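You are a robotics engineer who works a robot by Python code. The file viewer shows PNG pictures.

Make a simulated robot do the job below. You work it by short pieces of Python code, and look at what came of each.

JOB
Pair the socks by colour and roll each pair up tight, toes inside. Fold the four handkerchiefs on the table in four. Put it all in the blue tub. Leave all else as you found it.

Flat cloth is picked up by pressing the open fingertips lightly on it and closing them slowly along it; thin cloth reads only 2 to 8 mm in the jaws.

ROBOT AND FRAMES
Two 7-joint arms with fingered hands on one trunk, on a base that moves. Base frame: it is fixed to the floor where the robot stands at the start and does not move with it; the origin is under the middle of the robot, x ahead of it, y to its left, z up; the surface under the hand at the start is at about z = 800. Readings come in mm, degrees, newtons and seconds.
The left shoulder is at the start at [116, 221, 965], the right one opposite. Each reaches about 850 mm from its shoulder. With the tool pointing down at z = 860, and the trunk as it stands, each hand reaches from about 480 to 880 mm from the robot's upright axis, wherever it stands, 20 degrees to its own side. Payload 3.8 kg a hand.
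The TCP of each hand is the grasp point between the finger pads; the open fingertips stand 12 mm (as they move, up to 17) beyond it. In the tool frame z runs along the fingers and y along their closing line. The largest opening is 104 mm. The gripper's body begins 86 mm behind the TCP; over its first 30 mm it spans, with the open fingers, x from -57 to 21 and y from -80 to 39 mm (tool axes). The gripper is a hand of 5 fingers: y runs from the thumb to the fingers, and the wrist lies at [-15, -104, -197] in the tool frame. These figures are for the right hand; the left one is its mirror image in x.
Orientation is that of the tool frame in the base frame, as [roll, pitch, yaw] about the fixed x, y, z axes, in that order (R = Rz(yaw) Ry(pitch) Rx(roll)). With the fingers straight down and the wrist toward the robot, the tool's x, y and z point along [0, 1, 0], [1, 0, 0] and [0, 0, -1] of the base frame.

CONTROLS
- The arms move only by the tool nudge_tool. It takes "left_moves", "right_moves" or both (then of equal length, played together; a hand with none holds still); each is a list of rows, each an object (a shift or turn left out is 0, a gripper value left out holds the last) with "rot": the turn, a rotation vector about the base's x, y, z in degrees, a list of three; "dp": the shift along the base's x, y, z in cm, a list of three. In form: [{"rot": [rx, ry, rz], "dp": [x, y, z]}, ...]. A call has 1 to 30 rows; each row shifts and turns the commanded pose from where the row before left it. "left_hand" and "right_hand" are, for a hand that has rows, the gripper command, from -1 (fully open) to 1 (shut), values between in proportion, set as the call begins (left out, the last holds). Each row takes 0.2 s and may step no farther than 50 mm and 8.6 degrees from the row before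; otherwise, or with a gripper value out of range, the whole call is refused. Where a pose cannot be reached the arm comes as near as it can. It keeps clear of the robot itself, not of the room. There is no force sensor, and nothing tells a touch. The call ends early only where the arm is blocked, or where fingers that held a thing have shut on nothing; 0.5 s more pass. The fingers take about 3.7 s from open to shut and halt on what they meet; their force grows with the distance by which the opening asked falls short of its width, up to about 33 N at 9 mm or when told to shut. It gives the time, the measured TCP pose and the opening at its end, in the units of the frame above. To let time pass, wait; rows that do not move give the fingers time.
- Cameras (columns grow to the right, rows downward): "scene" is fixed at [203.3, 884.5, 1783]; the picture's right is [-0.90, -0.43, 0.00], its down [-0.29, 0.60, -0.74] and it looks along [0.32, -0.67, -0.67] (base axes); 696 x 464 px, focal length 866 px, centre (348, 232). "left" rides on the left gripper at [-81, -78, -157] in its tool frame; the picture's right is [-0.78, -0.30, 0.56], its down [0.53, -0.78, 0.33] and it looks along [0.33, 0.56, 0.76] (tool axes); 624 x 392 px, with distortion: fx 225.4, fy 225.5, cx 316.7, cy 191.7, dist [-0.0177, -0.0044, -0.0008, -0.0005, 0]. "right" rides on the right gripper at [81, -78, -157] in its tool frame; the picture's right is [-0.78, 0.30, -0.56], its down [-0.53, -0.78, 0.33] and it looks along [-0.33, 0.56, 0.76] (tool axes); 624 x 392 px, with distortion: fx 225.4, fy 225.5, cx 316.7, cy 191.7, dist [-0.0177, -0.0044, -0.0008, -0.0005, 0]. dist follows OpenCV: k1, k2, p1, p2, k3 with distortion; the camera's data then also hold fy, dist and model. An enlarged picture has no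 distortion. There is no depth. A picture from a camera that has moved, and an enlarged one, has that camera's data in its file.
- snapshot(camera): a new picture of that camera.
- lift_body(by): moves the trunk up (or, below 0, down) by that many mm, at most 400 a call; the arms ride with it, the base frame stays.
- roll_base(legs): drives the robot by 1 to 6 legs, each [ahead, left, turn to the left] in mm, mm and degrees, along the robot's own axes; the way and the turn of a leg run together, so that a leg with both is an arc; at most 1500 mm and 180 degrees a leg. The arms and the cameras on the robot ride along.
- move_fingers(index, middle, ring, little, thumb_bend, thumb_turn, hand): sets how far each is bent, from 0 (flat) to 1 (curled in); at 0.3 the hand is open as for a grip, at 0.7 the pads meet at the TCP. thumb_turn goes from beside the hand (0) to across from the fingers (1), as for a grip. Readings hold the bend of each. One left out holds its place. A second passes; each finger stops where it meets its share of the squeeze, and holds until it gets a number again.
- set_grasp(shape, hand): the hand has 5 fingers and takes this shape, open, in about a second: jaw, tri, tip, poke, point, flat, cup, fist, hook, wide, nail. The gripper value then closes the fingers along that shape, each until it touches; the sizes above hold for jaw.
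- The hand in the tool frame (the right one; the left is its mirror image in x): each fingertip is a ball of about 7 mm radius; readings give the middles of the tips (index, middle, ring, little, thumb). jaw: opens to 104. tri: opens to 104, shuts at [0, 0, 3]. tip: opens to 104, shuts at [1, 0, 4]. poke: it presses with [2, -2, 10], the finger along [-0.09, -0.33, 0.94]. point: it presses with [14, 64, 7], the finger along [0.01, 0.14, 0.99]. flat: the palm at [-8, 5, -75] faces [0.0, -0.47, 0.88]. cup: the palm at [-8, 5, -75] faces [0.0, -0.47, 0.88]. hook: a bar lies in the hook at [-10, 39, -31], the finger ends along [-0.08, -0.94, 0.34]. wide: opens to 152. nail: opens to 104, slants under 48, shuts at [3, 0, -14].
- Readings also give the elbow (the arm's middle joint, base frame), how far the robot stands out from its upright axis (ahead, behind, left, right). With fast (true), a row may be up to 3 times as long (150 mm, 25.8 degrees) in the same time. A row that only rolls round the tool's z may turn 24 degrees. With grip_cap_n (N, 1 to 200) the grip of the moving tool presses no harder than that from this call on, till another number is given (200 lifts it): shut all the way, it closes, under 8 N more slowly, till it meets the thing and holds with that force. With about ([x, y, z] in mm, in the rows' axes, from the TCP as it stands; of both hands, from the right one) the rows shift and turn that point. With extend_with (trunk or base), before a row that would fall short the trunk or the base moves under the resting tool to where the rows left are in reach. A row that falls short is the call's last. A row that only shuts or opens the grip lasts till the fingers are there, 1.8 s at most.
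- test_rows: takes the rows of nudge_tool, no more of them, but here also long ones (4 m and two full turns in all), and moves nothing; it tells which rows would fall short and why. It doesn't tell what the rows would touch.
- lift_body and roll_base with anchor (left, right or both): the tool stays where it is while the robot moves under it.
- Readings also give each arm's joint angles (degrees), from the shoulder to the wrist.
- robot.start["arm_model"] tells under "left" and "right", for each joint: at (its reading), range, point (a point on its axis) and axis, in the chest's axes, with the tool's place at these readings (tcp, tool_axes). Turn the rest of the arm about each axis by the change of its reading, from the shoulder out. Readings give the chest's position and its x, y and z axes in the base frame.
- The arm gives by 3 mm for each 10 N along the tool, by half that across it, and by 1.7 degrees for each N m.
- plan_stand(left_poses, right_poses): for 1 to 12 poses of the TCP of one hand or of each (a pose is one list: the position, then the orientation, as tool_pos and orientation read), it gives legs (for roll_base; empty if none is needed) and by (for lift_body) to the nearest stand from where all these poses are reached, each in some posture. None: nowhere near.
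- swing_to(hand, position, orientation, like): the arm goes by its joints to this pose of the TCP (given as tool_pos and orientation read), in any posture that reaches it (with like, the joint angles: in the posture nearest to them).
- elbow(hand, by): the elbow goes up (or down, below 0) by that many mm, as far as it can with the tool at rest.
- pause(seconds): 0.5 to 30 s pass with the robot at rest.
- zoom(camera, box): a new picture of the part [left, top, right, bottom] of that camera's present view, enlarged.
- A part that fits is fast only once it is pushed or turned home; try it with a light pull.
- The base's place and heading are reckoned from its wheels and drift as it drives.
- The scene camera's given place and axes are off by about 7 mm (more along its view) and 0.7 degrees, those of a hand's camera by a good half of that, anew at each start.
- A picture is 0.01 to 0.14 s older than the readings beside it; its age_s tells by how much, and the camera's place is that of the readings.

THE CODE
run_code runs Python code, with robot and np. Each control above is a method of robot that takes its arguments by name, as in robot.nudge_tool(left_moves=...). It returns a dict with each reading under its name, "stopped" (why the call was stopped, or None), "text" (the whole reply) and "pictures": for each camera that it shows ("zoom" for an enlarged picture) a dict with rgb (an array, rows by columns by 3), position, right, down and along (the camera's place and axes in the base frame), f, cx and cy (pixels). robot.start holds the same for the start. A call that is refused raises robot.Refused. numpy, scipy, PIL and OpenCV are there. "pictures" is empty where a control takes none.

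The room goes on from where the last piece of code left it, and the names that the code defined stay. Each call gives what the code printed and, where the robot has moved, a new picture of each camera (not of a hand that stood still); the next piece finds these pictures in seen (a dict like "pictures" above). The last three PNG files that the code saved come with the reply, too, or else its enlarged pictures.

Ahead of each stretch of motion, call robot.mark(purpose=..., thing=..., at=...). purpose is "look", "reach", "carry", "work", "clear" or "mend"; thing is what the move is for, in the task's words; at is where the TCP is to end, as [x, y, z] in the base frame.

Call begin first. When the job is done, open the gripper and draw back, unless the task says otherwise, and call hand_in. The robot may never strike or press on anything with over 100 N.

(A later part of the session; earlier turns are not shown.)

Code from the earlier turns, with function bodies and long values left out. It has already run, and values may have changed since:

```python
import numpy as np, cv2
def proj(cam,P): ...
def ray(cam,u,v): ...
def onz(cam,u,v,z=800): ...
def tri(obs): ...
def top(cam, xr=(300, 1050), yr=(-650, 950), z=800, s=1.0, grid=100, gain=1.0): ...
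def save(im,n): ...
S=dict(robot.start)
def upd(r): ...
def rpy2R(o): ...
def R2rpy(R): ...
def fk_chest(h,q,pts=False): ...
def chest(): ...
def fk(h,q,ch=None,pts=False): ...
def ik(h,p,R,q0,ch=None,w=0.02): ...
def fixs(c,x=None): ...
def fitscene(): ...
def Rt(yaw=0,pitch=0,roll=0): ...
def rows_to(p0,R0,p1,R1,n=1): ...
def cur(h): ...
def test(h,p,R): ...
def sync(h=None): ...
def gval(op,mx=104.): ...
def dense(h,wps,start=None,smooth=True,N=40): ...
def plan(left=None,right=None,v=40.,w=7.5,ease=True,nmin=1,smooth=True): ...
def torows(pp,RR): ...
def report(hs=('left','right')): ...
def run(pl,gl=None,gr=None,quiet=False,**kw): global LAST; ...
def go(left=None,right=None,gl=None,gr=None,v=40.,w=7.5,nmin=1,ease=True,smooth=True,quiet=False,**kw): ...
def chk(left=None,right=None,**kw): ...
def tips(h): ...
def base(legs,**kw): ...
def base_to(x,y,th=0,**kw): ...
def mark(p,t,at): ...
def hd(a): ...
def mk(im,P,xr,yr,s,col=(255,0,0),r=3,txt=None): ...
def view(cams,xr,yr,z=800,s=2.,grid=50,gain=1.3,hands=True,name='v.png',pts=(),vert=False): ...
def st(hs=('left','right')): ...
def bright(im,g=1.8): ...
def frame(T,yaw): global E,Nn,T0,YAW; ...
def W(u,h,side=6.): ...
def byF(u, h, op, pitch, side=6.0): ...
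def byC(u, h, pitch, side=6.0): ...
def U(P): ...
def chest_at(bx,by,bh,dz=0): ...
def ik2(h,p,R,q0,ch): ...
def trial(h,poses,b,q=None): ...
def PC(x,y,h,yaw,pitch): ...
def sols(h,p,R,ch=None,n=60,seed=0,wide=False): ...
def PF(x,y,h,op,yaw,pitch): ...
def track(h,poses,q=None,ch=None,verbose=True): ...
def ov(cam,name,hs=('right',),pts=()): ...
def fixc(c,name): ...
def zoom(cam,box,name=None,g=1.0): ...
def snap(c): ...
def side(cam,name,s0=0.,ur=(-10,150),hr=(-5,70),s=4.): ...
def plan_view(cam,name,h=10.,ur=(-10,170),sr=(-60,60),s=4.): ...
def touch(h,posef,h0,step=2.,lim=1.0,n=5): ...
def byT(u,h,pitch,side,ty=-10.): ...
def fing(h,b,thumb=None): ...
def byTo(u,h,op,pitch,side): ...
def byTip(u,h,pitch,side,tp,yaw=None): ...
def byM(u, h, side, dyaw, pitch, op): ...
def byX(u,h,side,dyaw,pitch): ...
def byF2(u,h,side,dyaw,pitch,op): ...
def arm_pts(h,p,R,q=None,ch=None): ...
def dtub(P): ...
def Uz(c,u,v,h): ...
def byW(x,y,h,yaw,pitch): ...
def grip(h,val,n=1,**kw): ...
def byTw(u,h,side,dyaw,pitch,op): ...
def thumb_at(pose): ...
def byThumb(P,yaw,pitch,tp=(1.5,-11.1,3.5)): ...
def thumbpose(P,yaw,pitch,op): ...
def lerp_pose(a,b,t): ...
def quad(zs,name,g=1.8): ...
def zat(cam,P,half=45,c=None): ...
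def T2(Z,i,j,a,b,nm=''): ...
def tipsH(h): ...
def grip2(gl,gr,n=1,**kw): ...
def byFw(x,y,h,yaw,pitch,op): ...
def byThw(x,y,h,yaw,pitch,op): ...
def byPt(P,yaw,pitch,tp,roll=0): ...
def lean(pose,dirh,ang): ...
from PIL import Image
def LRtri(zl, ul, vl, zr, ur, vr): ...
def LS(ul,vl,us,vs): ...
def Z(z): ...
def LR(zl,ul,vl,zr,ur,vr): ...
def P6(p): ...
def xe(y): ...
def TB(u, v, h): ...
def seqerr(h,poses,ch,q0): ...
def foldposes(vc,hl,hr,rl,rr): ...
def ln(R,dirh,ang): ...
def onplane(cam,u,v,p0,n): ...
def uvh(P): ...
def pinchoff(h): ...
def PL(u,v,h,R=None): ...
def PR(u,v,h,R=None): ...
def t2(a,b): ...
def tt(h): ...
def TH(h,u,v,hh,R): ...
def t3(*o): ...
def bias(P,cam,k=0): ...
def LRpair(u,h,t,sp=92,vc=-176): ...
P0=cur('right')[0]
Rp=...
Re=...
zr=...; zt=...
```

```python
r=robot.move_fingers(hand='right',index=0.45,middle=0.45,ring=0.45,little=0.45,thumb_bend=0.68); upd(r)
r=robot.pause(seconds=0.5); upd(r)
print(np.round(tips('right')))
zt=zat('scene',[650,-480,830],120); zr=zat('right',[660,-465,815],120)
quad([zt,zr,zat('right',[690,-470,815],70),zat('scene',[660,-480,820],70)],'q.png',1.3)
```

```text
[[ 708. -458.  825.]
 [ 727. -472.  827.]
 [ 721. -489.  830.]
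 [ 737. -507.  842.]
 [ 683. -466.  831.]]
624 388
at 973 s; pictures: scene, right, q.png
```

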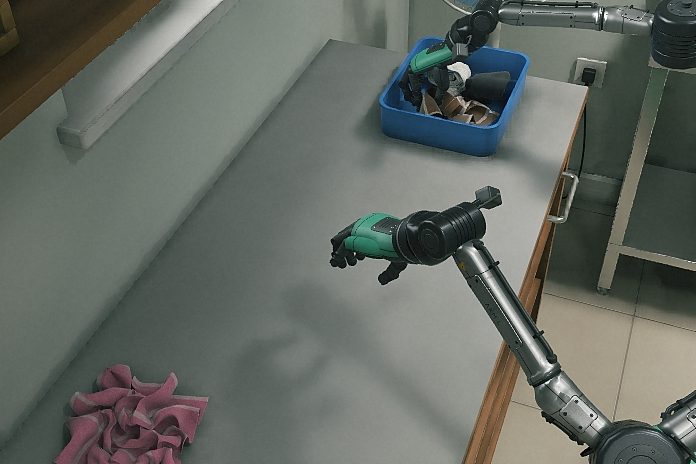

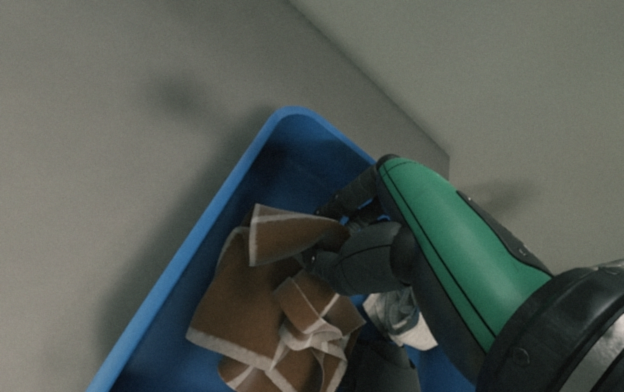

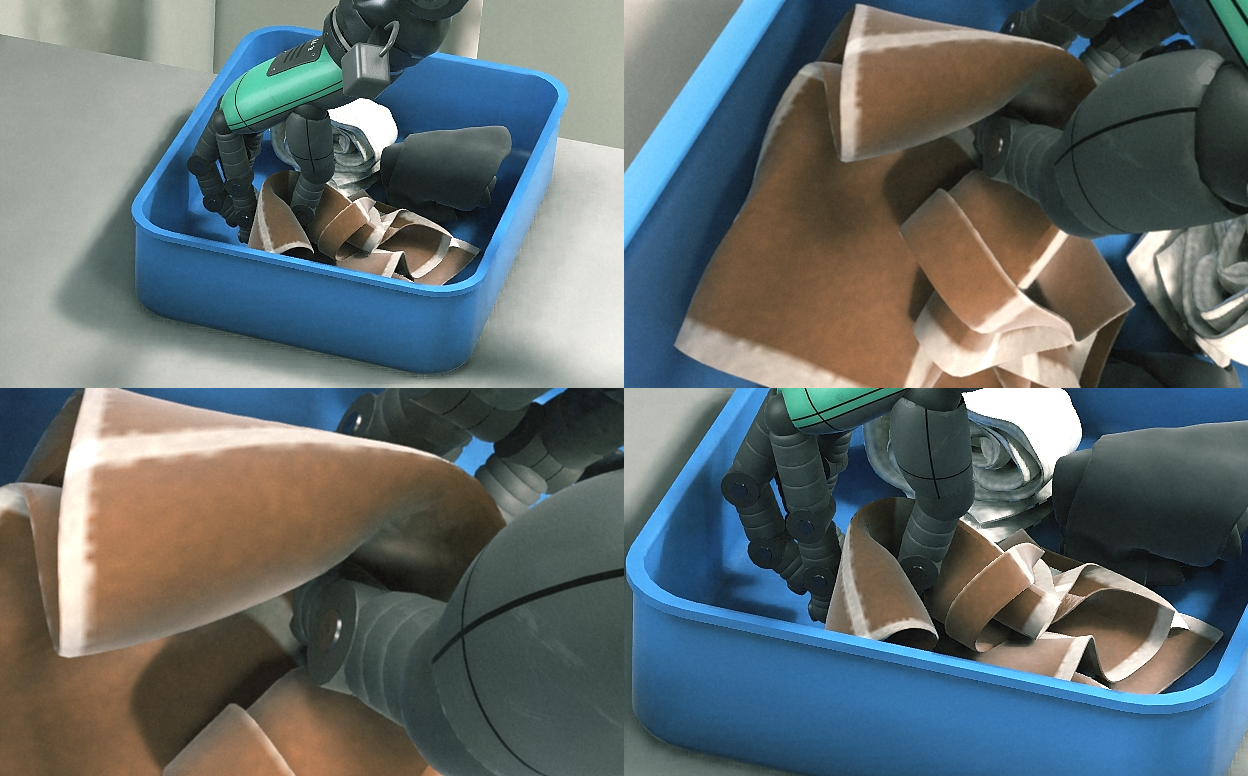

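```python
mark('clear','brown handkerchief',[660,-440,950])
P0,R0=cur('right')
go(right=[(P0+[10,0,4],Rt(4,4,0)),(P0+[10,0,60],Rt(4,8,0)),(np.array([670,-455,945.]),Rt(4,10,0))],v=18)
zt=zat('scene',[650,-480,830],110); zr=zat('right',[640,-465,815],130)
quad([zt,zr,zat('right',[600,-490,815],80),zat('scene',[630,-480,820],75)],'q.png',1.3)
cs=snap('scene')
print('cart',onz(cs,603,290,0),[np.round(onz(cs,650,55,z)) for z in (800,850,900)],np.round(onz(cs,612,245,150)))
```

```text
right: tcp [ 670.2 -454.9  945. ] err [0.2 0.1 0. ] rot [-0.2  0.1 -0. ] open 13.3 elbow [ 221. -580. 1134.] q [ 112   47 -103   72   78  -44   28]
624 388
cart [ 324.77731117 -983.12987023    0.        ] [array([ 354., -899.,  800.]), array([ 346., -808.,  850.]), array([ 339., -718.,  900.])] [  335. -1009.   150.]
at 976 s; pictures: scene, right, q.png
```

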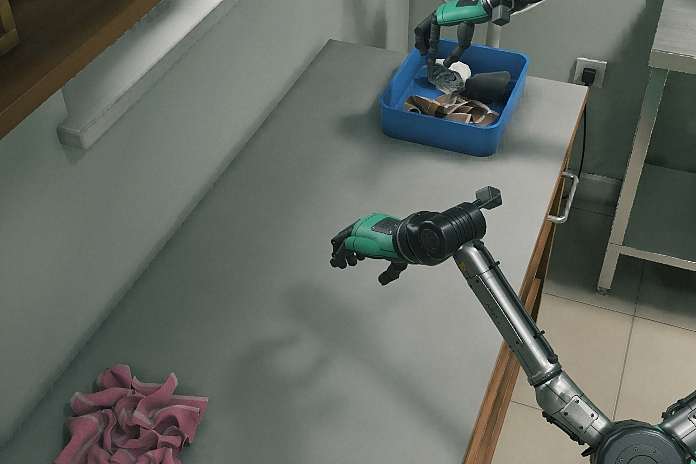

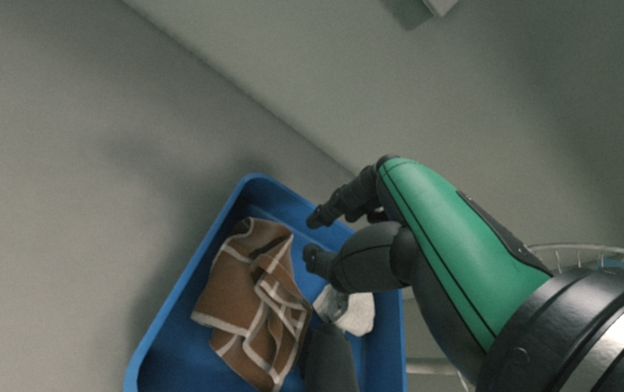

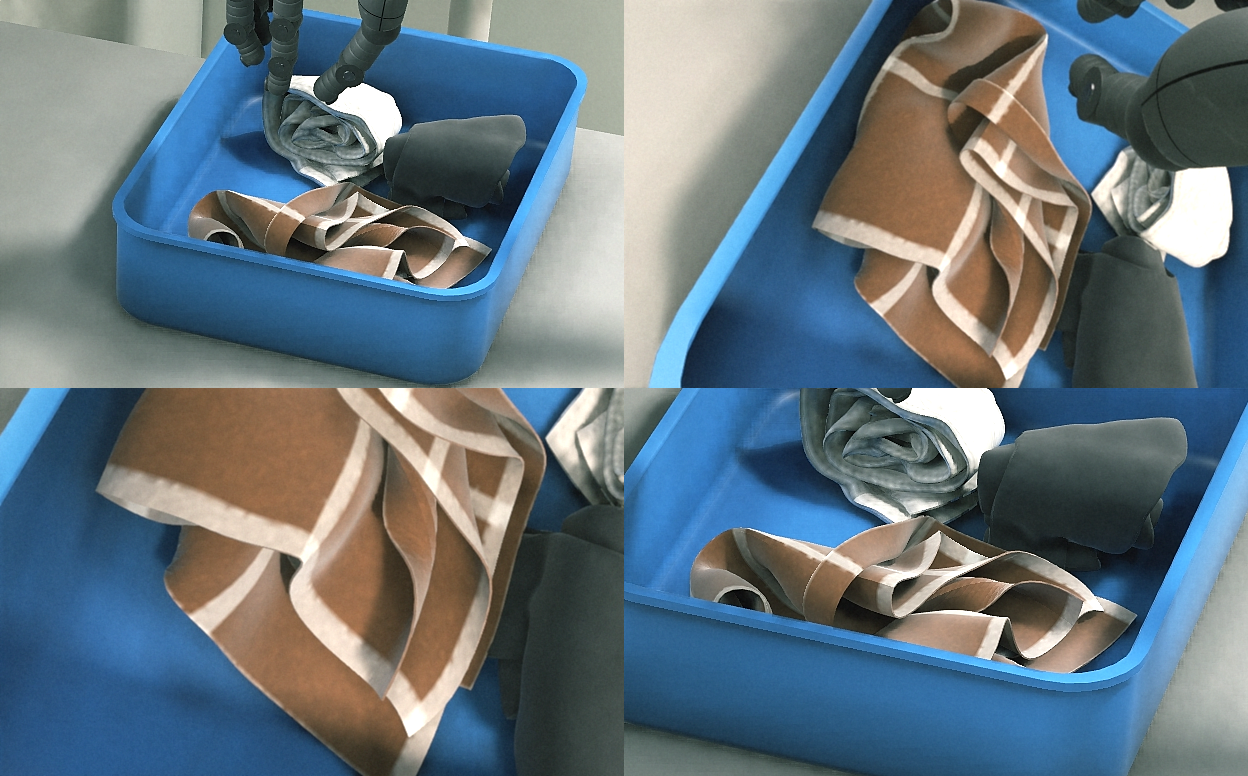

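```python
za=zat('scene',[590,-505,820],45); zb=zat('right',[585,-505,820],50)
zc=zat('right',[610,-500,820],110)
def quad2(zs,name,g=1.3): quad(zs,name,g)
quad([za,zb,zc,zat('scene',[620,-490,820],90)],'q.png',1.5)
```

```text
624 388
at 976 s; pictures: q.png
```

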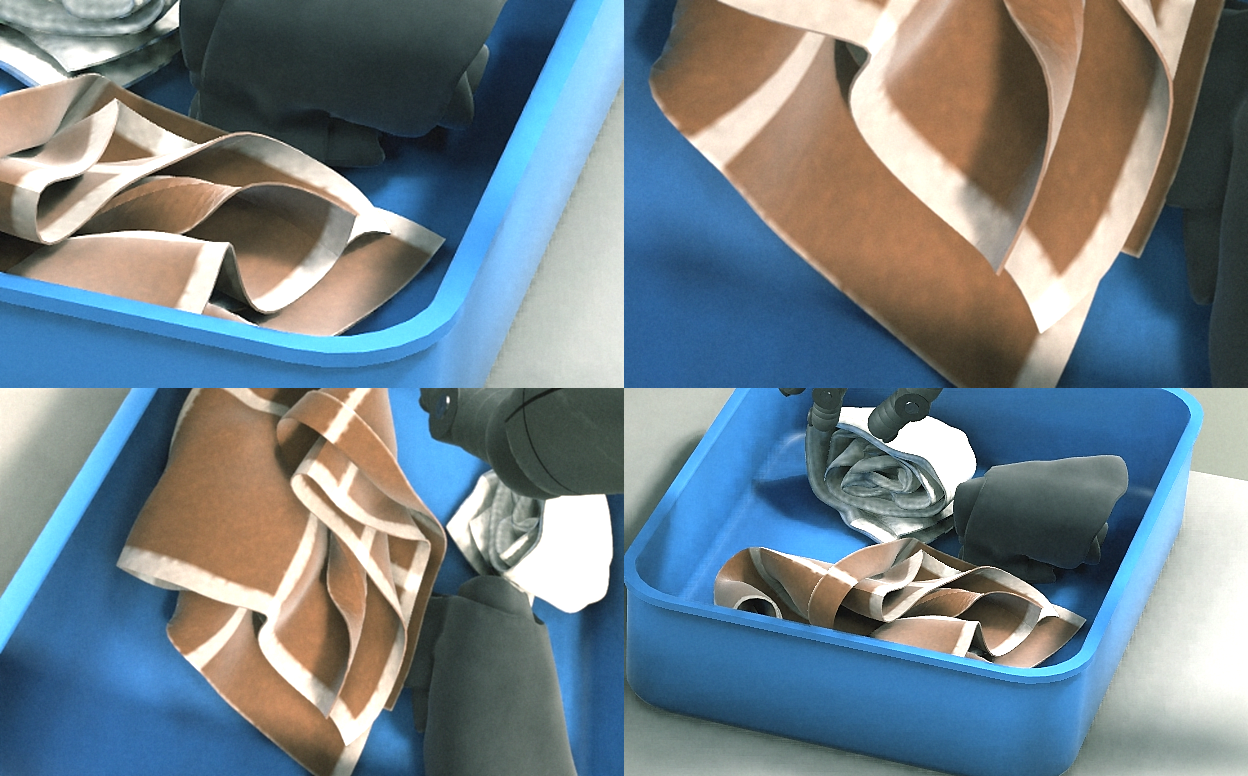

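```python
for nm,a,b in [('D',(357,215),(999,275)),('A',(391,231),(1041,333)),('ridge',(228,243),(870,52)),('valley',(262,310),(853,110)),('plain ridge',(240,188),(1048,90)),('A ridge',(240,134),(1172,80)),('A-D edge mid',(322,272),(925,205))]:
    r=tri([(za,a[0],a[1]),(zb,b[0]-624,b[1])]); print(nm,np.round(r[0]),np.round(r[1][0],1))
zd=zat('scene',[620,-490,820],90)
print('B',np.round(tri([(za,446,239),(zc,345,790-388)])[0]), [np.round(onz(za,446,239,z)) for z in (803,810,820)])
print('C',[np.round(onz(zb,1140-624,258,z)) for z in (803,810,820)])
print('tube corner',[np.round(onz(zc,118,567-388,z)) for z in (810,820)])
print('black roll',[np.round(onz(zb,u-624,v,z)) for u,v,z in [(1168,207,808),(1192,298,808),(1212,330,830),(1240,200,835)]])
# calibration of scene vs right hand here
zs=zat('scene',tips('right')[4],30); print(proj(zs,tips('right')[4]),proj(zs,tips('right')[0])); save(zs['rgb'],'a.png') if False else Image.fromarray(zs['rgb']).save('a.png')
```

```text
D [ 589. -514.  822.] 3.8
A [ 585. -534.  806.] 4.0
ridge [ 609. -472.  833.] 4.1
valley [ 603. -483.  808.] 3.0
plain ridge [ 618. -512.  822.] 5.3
A ridge [ 629. -541.  818.] 4.6
A-D edge mid [ 594. -502.  811.] 2.8
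B [ 572. -541.  804.] [array([ 576., -539.,  803.]), array([ 573., -529.,  810.]), array([ 570., -515.,  820.])]
C [array([ 598., -555.,  803.]), array([ 597., -550.,  810.]), array([ 596., -544.,  820.])]
tube corner [array([ 603., -420.,  810.]), array([ 602., -418.,  820.])]
black roll [array([ 606., -555.,  808.]), array([ 595., -566.,  808.]), array([ 589., -557.,  830.]), array([ 608., -553.,  835.])]
[351.4338504  241.39907411] [180.95885338 223.06628535]
at 976 s; pictures: a.png
```

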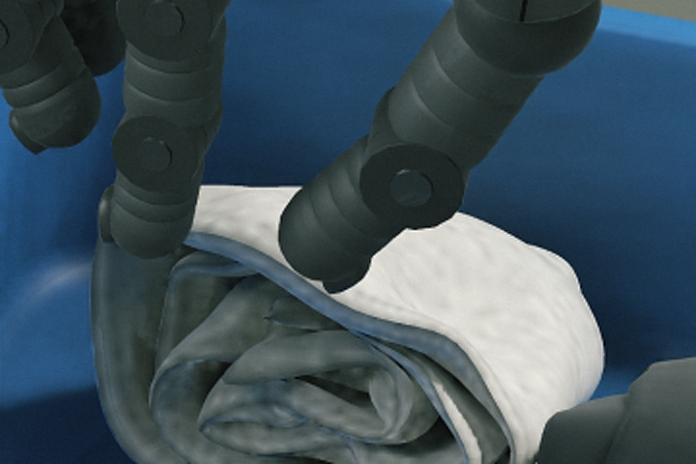

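```python
mark('mend','brown handkerchief in the tub, by the folded corner of its short edge',[600,-425,880])
base_to(15,-300,-4)
report(['left','right'])
Pl,Rl=cur('left'); Pr,Rr=cur('right')
RG=Rt(-15,10,0)
Lp=[(np.array([615,-250,935.]),Rt(-20,10,0)),(np.array([605,-400,905.]),RG)]
Rp=[(np.array([680,-620,965.]),Rt(12,12,0)),(np.array([620,-610,985.]),Rt(25,15,0))]
if chk(Lp,Rp):
    go(left=Lp,right=Rp,gl=gval(36),gr=gval(60),v=35)
    za=zat('left',[610,-440,815],80); zb=zat('right',[610,-440,815],80)
    quad([za,zb,zat('scene',[610,-450,820],80),zat('left',[640,-470,815],140)],'q.png',1.5)
```

```text
base [12.2, -303.8, -3.6] None
left: tcp [ 642.4 -103.2  921.2] err [0. 0. 0.] rot [0. 0. 0.] open 35.4 elbow [259.  98. 952.] q [ 50  45 -22 102  53 -72   7]
right: tcp [ 720.4 -643.7  945.4] err [0. 0. 0.] rot [0. 0. 0.] open 13.4 elbow [ 265. -741. 1134.] q [ 112   47 -103   72   78  -44   28]
9 rows: every row is in reach
left fingertips at the last pose, as now bent (base frame): [[639.0, -417.0, 908.0], [644.0, -400.0, 908.0], [650.0, -384.0, 912.0], [654.0, -371.0, 924.0], [592.0, -400.0, 900.0]]
right fingertips at the last pose, as now bent (base frame): [[636.0, -598.0, 983.0], [660.0, -604.0, 991.0], [667.0, -619.0, 995.0], [673.0, -634.0, 1009.0], [613.0, -615.0, 980.0]]
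left: tcp [ 605.1 -401.1  904.9] err [ 0.1 -1.1 -0.1] rot [ 0.  -0.2 -0. ] open 37.8 elbow [335. -91. 937.] q [ 64   8 -50  94  14 -86  43]
right: tcp [ 619.8 -610.9  984.2] err [-0.2 -0.9 -0.8] rot [ 0.  -0.1 -0.2] open 60.1 elbow [ 179. -800. 1125.] q [113  68 -97  97  94 -41   0]
624 388
at 980 s; pictures: scene, right, left, q.png
```

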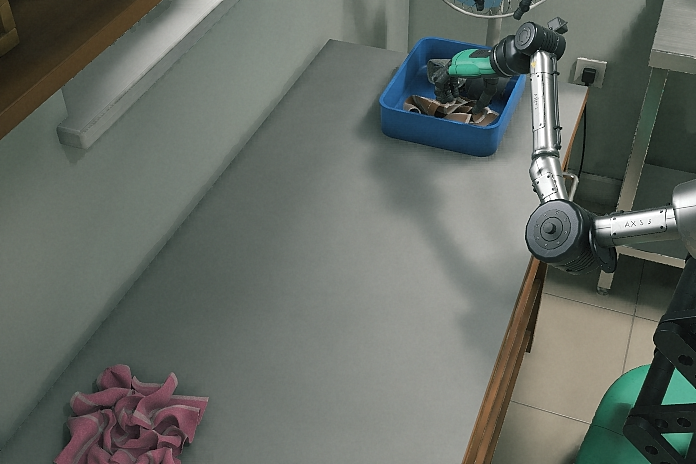

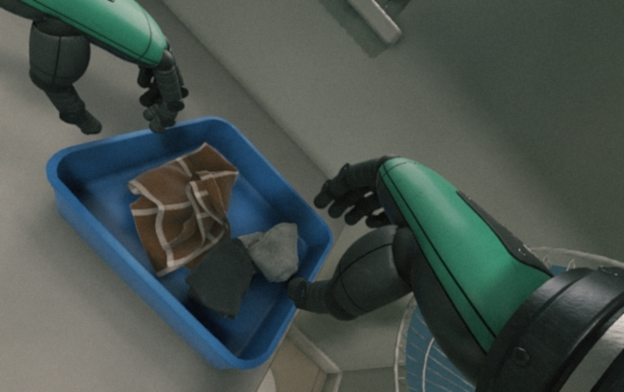

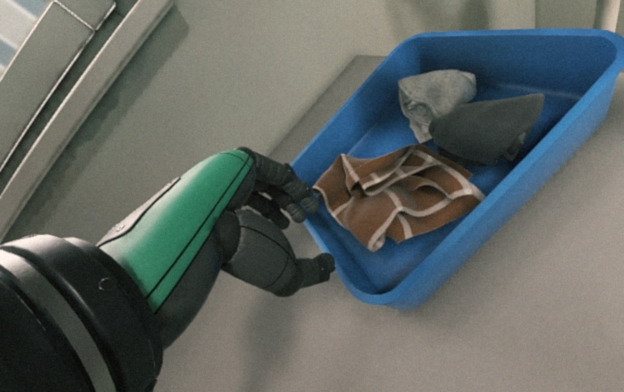

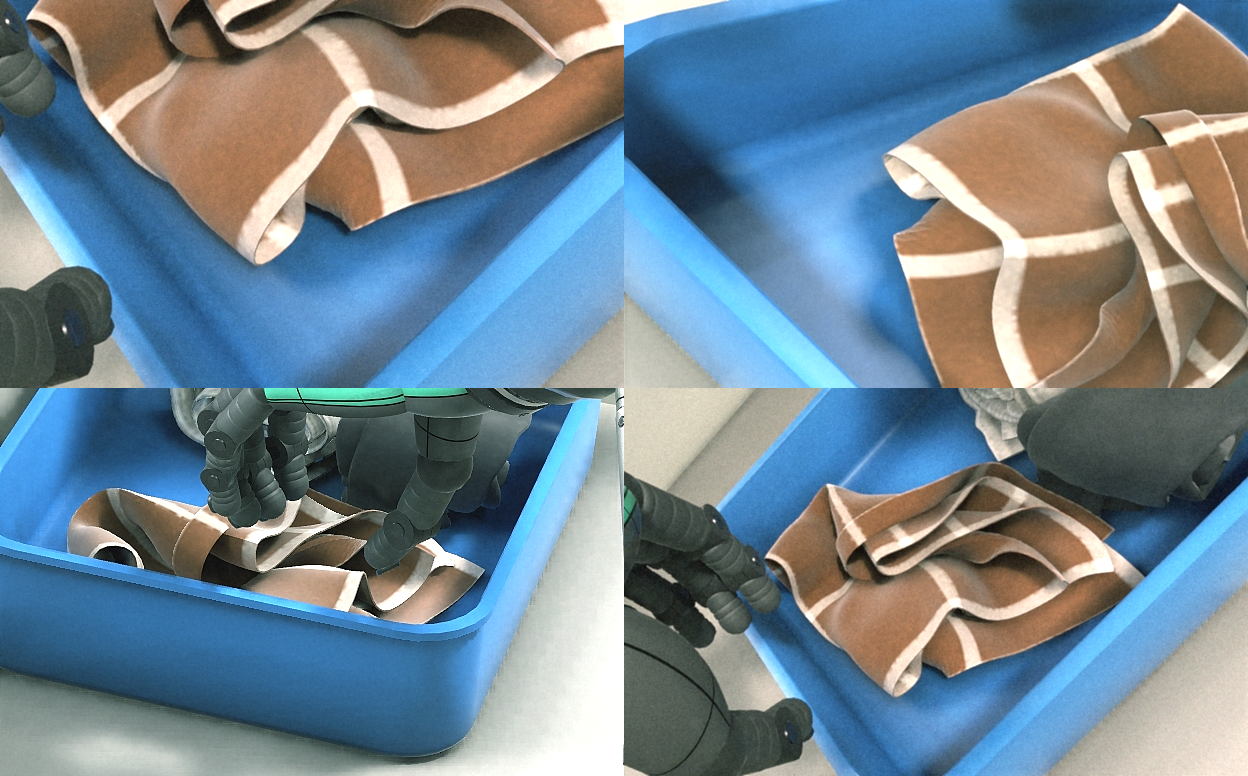

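```python
zc=zat('left',[600,-425,815],30); zd=zat('right',[600,-425,815],30)
for nm,a,b in [('loop top',(255,262),(885,158)),('loop low',(304,212),(925,199)),('ridge',(367,100),(1012,250)),('D',(563,62),(1040,400)),('bottom tube end',(355,230),(895,237))]:
    r=tri([(za,a[0],a[1]),(zb,b[0]-624,b[1])]); print(nm,np.round(r[0]),np.round(r[1][0],1))
cl=snap('left'); cr=snap('right')
print('rim inner L',[np.round(onz(cl,u,v,865))[:2] for u,v in [(308,215),(337,262),(358,288),(385,293),(405,280),(480,205),(610,60)]])
print('rim inner R',[np.round(onz(cr,u,v,865))[:2] for u,v in [(200,124),(130,140),(68,156),(58,170),(62,185),(130,255),(228,355)]])
quad([zc,zd,zc,zd],'q.png',1.5)
```

```text
loop top [ 608. -415.  808.] 2.2
loop low [ 607. -435.  811.] 2.0
ridge [ 612. -470.  826.] 1.8
D [ 597. -514.  801.] 0.1
bottom tube end [ 595. -442.  807.] 2.2
rim inner L [array([ 666., -390.]), array([ 594., -391.]), array([ 563., -396.]), array([ 546., -412.]), array([ 544., -430.]), array([ 549., -506.]), array([ 562., -642.])]
rim inner R [array([ 713., -389.]), array([ 614., -395.]), array([ 557., -399.]), array([ 544., -412.]), array([ 539., -428.]), array([ 546., -514.]), array([ 554., -643.])]
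624 388
at 980 s; pictures: q.png
```

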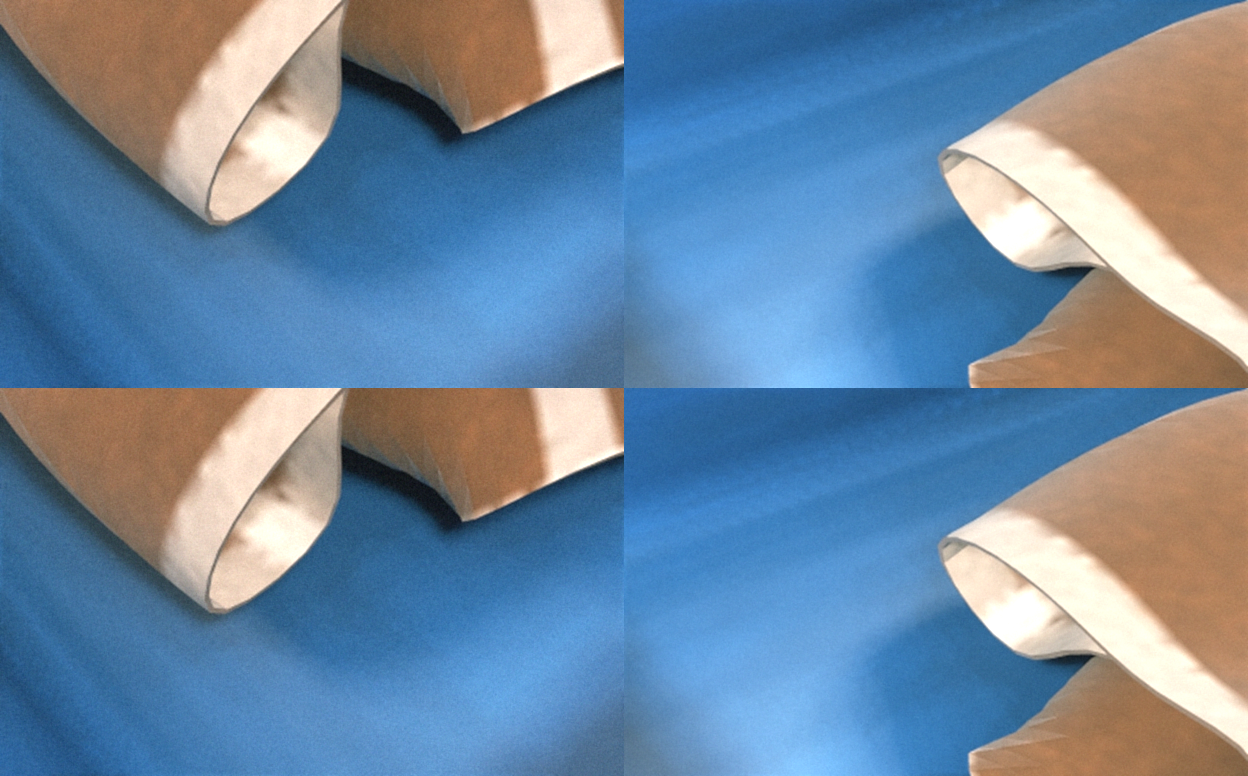

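```python
print('folded part',[np.round(tri([(za,a[0],a[1]),(zb,b[0]-624,b[1])])[0]) for a,b in [((232,45),(1115,160)),((190,55),(1135,125))]])
RG=Rt(-88,0,28)
Lp=[(np.array([612,-440,895.]),Rt(-55,5,14)),(np.array([620,-467,858.]),RG),(np.array([622,-468,821.]),RG)]
if chk(Lp):
    go(left=Lp[:2],gl=gval(40),v=25)
    za=zat('left',[615,-470,820],55); zb=zat('right',[615,-470,825],60)
    quad([za,zb,zat('scene',[615,-470,830],70),zat('right',[600,-470,850],140)],'q.png',1.5)
```

```text
folded part [array([ 659., -454.,  827.]), array([ 678., -441.,  818.])]
13 rows: every row is in reach
left fingertips at the last pose, as now bent (base frame): [[620.0, -494.0, 815.0], [635.0, -494.0, 823.0], [648.0, -494.0, 835.0], [654.0, -496.0, 852.0], [623.0, -443.0, 819.0]]
left: tcp [ 620.  -467.8  858.8] err [-0.  -0.8  0.8] rot [0.1 0.  0.1] open 40.6 elbow [ 355. -100.  973.] q [ 72   7 -60  75  51 -60 -37]
624 388
at 983 s; pictures: scene, left, q.png
```

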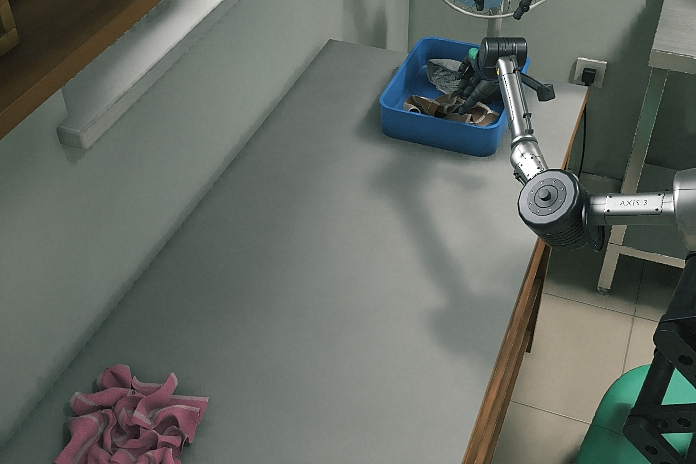

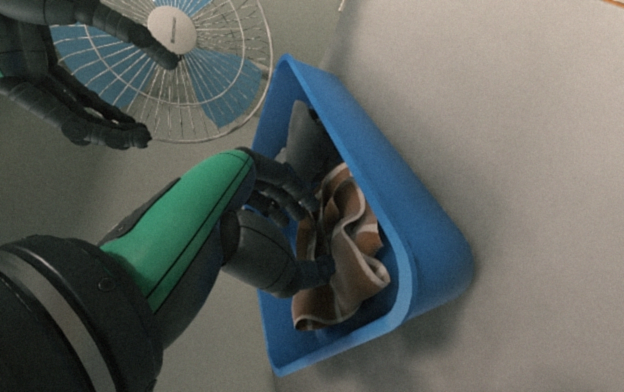

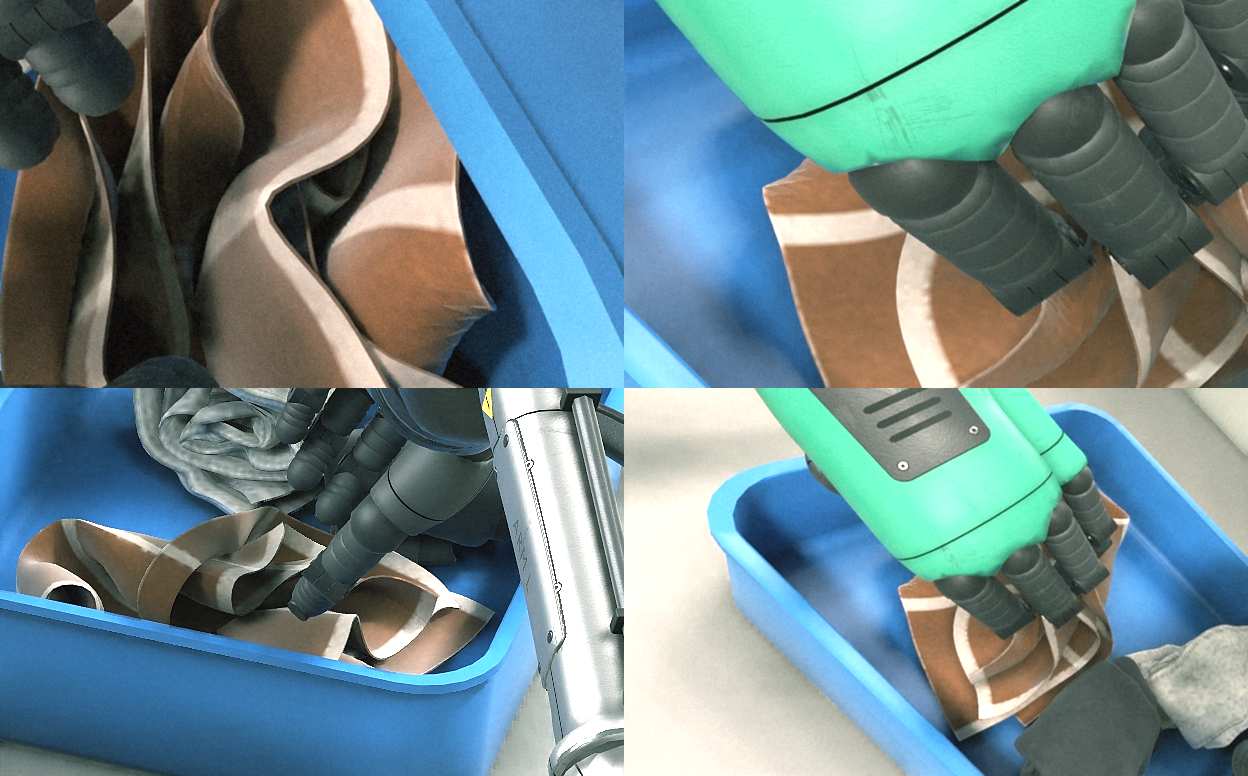

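```python
zb=zat('right',[598,-515,820],40); zs=zat('scene',[598,-515,820],40); za=zat('left',[605,-510,825],40)
zq=zat('right',tips('left')[0],40); zq['rgb']=zq['rgb'].copy()
zq2=zat('scene',tips('left')[4],30); print(proj(zq2,tips('left')[4]))
quad([zb,zs,za,zq2],'q.png',1.5)
```

```text
[357.33903561 239.412599  ]
624 388
at 983 s; pictures: q.png
```

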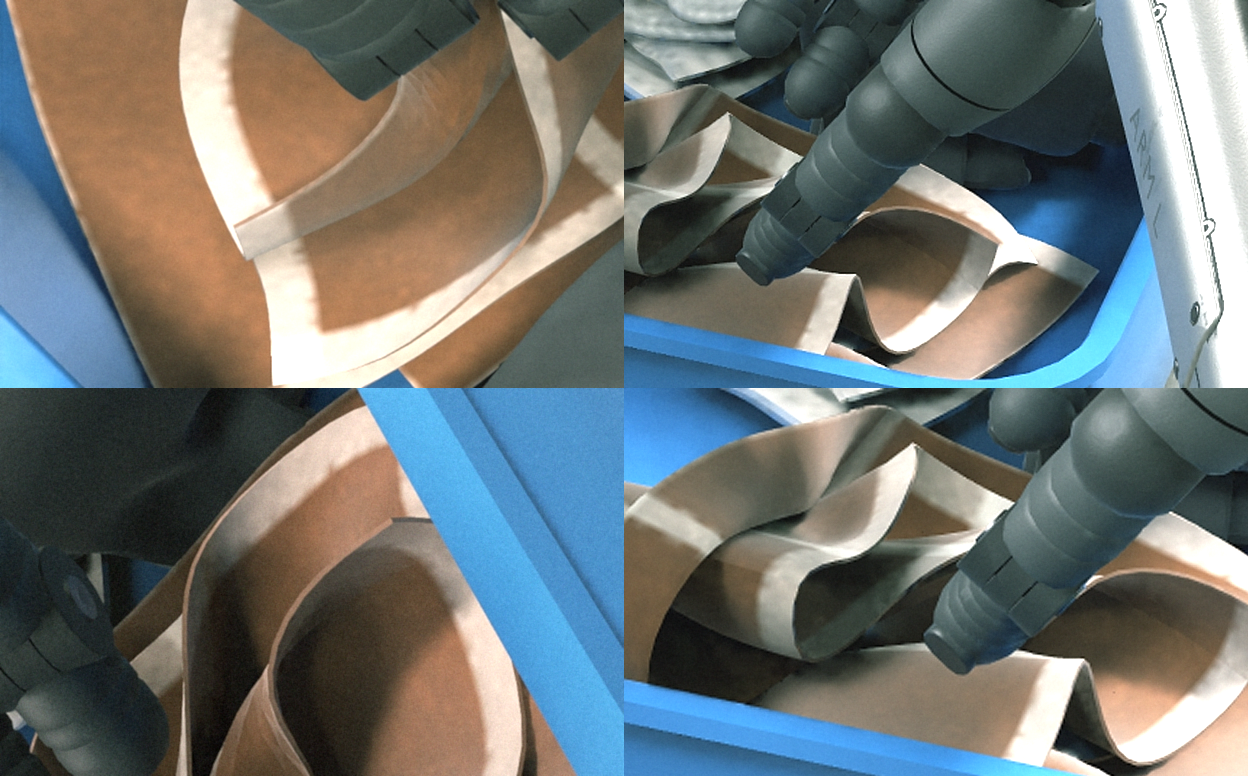

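```python
def pr(*o):
    r=tri(list(o)); return np.round(r[0]),np.round(max(r[1]),1)
print('tip',pr((za,392,519-388),(zs,1000-624,243)),pr((zb,232,228),(zs,1000-624,243)),pr((za,392,519-388),(zb,232,228)))
print('kink',pr((za,271,668-388),(zs,862-624,218)),pr((za,271,668-388),(zb,398,80)))
print('A edge',pr((za,200,550-388),(zb,500,270)),pr((za,183,640-388),(zb,546,190)))
print('A tip',pr((zb,272,384),(zs,1037-624,260)))
print('wall base',[np.round(onz(zb,u,v,z)) for u,v,z in [(245,260,812),(330,215,812),(420,170,815)]])
```

```text
tip (array([ 591., -509.,  823.]), np.float64(1.0)) (array([ 589., -512.,  821.]), np.float64(3.2)) (array([ 589., -511.,  820.]), np.float64(3.0))
kink (array([ 624., -511.,  820.]), np.float64(0.4)) (array([ 617., -506.,  826.]), np.float64(0.4))
A edge (array([ 620., -537.,  819.]), np.float64(7.9)) (array([ 634., -530.,  818.]), np.float64(6.7))
A tip (array([ 586., -533.,  805.]), np.float64(3.5))
wall base [array([ 588., -516.,  812.]), array([ 601., -517.,  812.]), array([ 615., -519.,  815.])]
at 983 s; pictures: none, as the robot has not moved
```

```python
mark('mend','corner of the brown handkerchief in the tub',[603,-513,820])
r=robot.move_fingers(hand='left',index=0.62,middle=0.6,ring=0.6,little=0.6,thumb_bend=0.6); upd(r)
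RG=Rt(-88,8,16)
print(np.round(tt('left')))
T=np.array([605,-511,819.])
Lp=[(T+[0,0,30],RG),(T,RG)]
if chk(Lp):
    go(left=Lp,v=12)
    print(np.round(tips('left')))
    quad([zat('right',[600,-515,820],40),zat('scene',[600,-515,820],40),zat('left',[605,-510,825],40),zat('right',[600,-510,850],120)],'q.png',1.5)
```

```text
[[ -6.  18.   3.]
 [ 11.  20.   4.]
 [ 28.  20.  -0.]
 [ 42.  22. -12.]
 [ -1. -20.   3.]]
4 rows: every row is in reach
left fingertips at the last pose, as now bent (base frame): [[601.0, -531.0, 816.0], [617.0, -532.0, 821.0], [633.0, -530.0, 830.0], [643.0, -531.0, 845.0], [604.0, -492.0, 813.0]]
left: tcp [ 605.7 -511.8  819.1] err [ 0.7 -0.8  0.1] rot [-0.1 -0.1 -0. ] open 24.0 elbow [ 344. -137.  960.] q [ 69  -1 -56  62  61 -55 -44]
[[ 601. -530.  817.]
 [ 618. -531.  821.]
 [ 633. -530.  830.]
 [ 643. -530.  845.]
 [ 605. -492.  813.]]
624 388
at 986 s; pictures: scene, left, q.png
```

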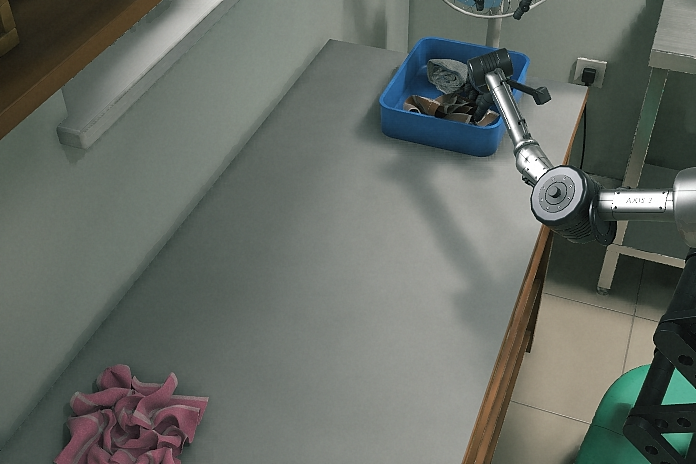

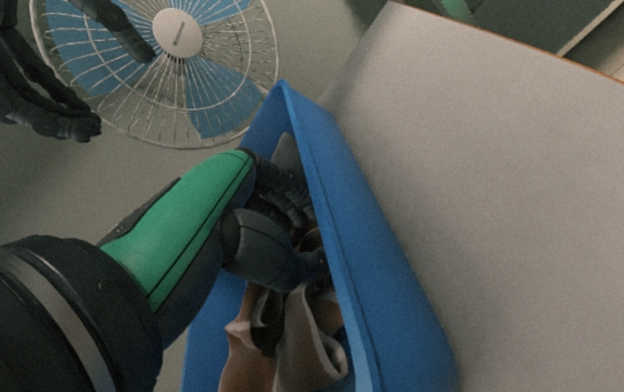

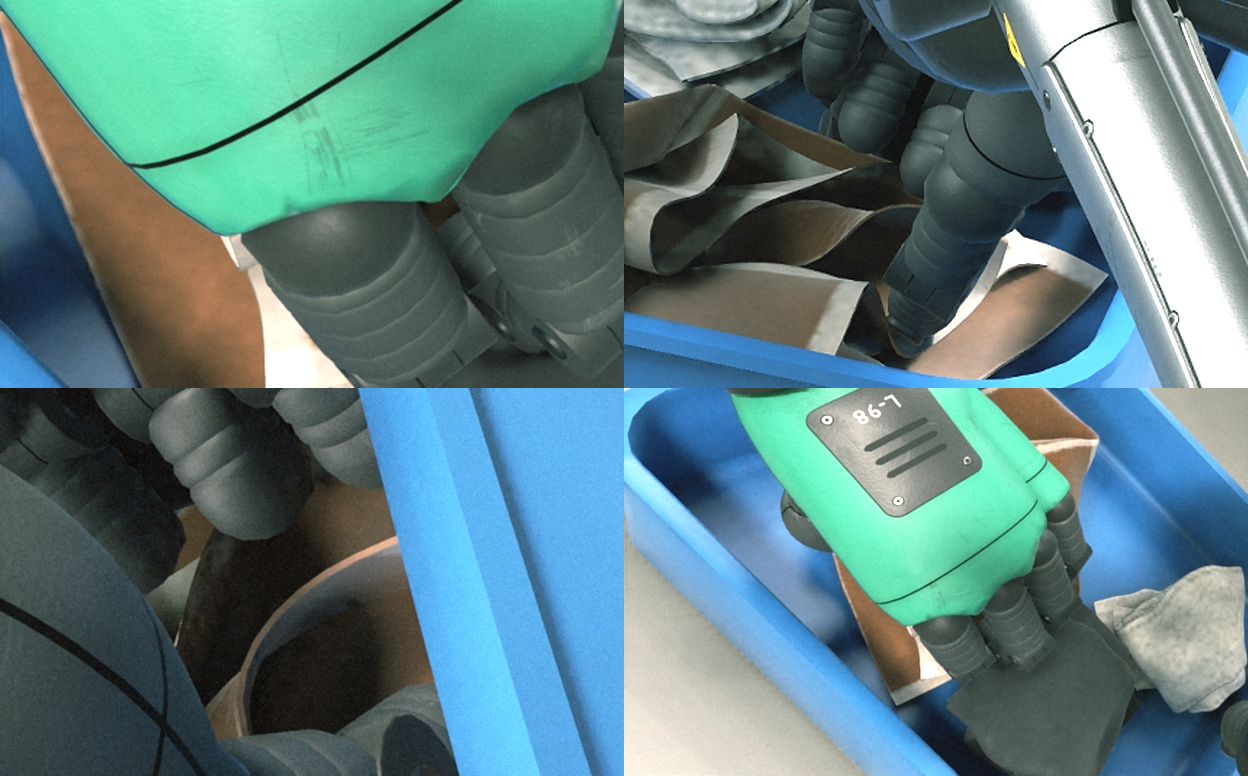

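```python
go(left=[(T+[0,2,2],RG)],v=10,quiet=True)
r=robot.move_fingers(hand='left',index=0.77,middle=0.55,ring=0.55,little=0.55,thumb_bend=0.75); upd(r)
go(left=[(T+[2,8,25],RG),(T+[6,25,70],RG)],v=15)
print(np.round(tt('left')),S['left_opening'])
P=cur('left')[0]
quad([zat('right',P-[0,0,20],70),zat('scene',P-[0,0,30],70),zat('left',P,45),zat('left',P-[0,0,35],100)],'q.png',1.6)
```

```text
left: tcp [ 611.4 -486.9  889.3] err [ 0.4 -0.9  0.3] rot [-0.1 -0.1 -0. ] open 0.0 elbow [ 359. -115.  985.] q [ 74   3 -54  68  65 -62 -40]
[[ -6.   8.   1.]
 [ 11.  27.   4.]
 [ 29.  27.  -0.]
 [ 43.  29. -12.]
 [ -3.  -6.   2.]] 0.0
624 388
at 990 s; pictures: scene, left, q.png
```

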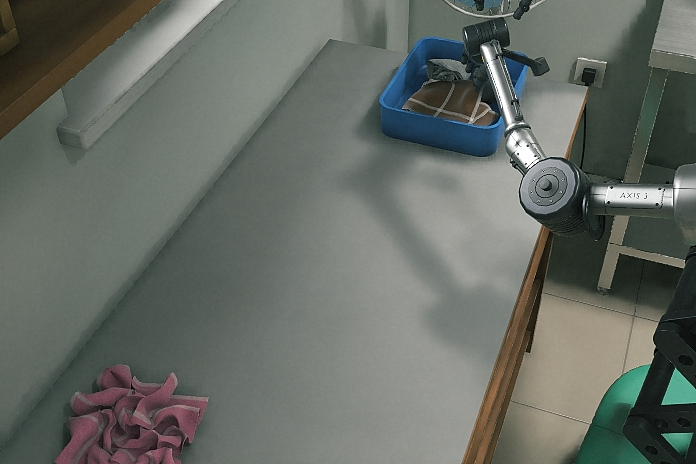

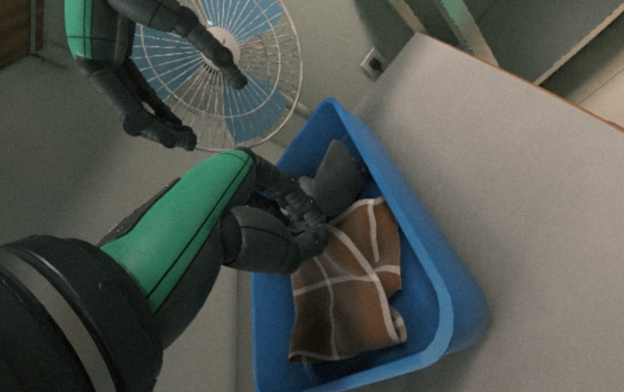

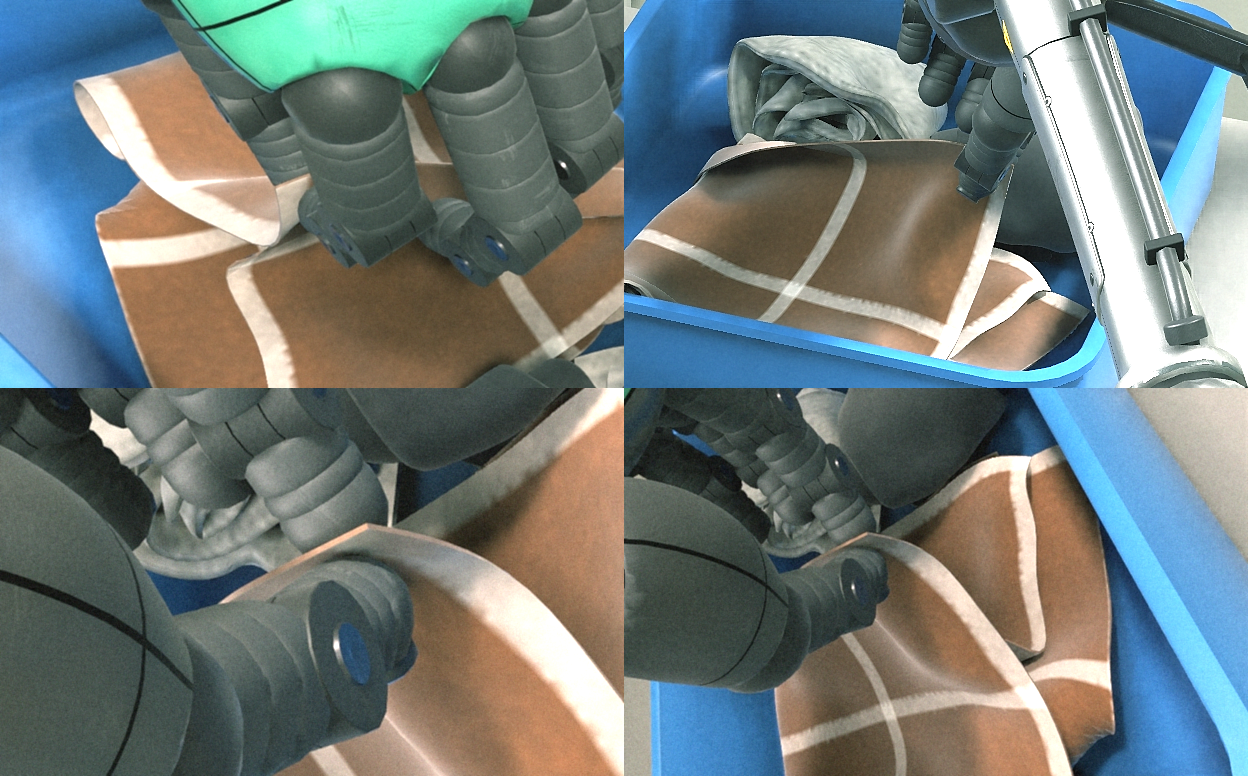

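```python
mark('mend','brown handkerchief, out of the tub to refold it',[600,-70,1095])
Lp=[(np.array([612,-450,990.]),RG),(np.array([608,-400,1110.]),Rt(-85,12,8)),(np.array([600,-310,1185.]),Rt(-80,18,0))]
Rp=[(np.array([590,-600,995.]),Rt(28,15,0)),(np.array([545,-570,1000.]),Rt(35,12,0)),(np.array([505,-520,990.]),Rt(45,10,0))]
if chk(Lp,Rp):
    go(left=Lp,right=Rp,v=32)
    base_to(14,-195,0)
    report(['left','right'])
    Lp=[(np.array([600,-110,1140.]),Rt(-76,15,0)),(np.array([600,-50,1100.]),Rt(-76,12,0))]
    Rp=[(np.array([500,-330,950.]),Rt(55,8,-12)),(np.array([490,-230,915.]),Rt(62,5,-25))]
    if chk(Lp,Rp):
        go(left=Lp,right=Rp,v=25)
        P=np.array([600,-110,860.])
        quad([zat('scene',P+[0,0,60],230),zat('right',P,130),zat('left',P,130),zat('scene',P,120)],'q.png',1.5)
```

```text
10 rows: every row is in reach
left fingertips at the last pose, as now bent (base frame): [[596.0, -320.0, 1187.0], [616.0, -336.0, 1190.0], [632.0, -332.0, 1194.0], [646.0, -328.0, 1206.0], [597.0, -307.0, 1182.0]]
right fingertips at the last pose, as now bent (base frame): [[527.0, -490.0, 993.0], [539.0, -502.0, 993.0], [551.0, -515.0, 997.0], [561.0, -525.0, 1009.0], [479.0, -547.0, 981.0]]
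left: tcp [ 600.5 -311.5 1185.5] err [ 0.5 -1.5  0.5] rot [ 0.2  0.1 -0.1] open 0.0 elbow [ 380.  -45. 1109.] q [ 98  16 -30  65  88 -94 -29]
right: tcp [ 505.1 -520.5  989.3] err [ 0.1 -0.5 -0.7] rot [-0.   0.   0.1] open 60.1 elbow [ 148. -812. 1126.] q [116  74 -95 117 103 -50  -8]
base [11.9, -200.3, 0.2] None
left: tcp [ 597.8 -163.7 1185.4] err [0. 0. 0.] rot [0. 0. 0.] open 0.0 elbow [ 360.   88. 1109.] q [ 98  16 -30  65  88 -94 -29]
right: tcp [ 516.5 -378.7  988.7] err [0. 0. 0.] rot [0. 0. 0.] open 60.1 elbow [ 180. -693. 1126.] q [115  74 -95 117 103 -50  -8]
6 rows: every row is in reach
left fingertips at the last pose, as now bent (base frame): [[596.0, -59.0, 1101.0], [617.0, -73.0, 1102.0], [633.0, -68.0, 1106.0], [647.0, -64.0, 1118.0], [596.0, -45.0, 1097.0]]
right fingertips at the last pose, as now bent (base frame): [[504.0, -194.0, 913.0], [518.0, -202.0, 920.0], [529.0, -209.0, 931.0], [537.0, -213.0, 948.0], [474.0, -263.0, 910.0]]
left: tcp [ 599.6  -49.1 1100. ] err [-0.4  0.9  0. ] rot [ 0.   0.2 -0.2] open 0.0 elbow [ 335.  150. 1059.] q [  86   28  -27   71   90 -100  -38]
right: tcp [ 489.8 -229.   915.8] err [-0.2  1.   0.8] rot [-0.1 -0.  -0. ] open 60.1 elbow [ 289. -619. 1128.] q [ 110   48 -100  130   50  -54   27]
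624 388
at 998 s; pictures: scene, right, left, q.png
```

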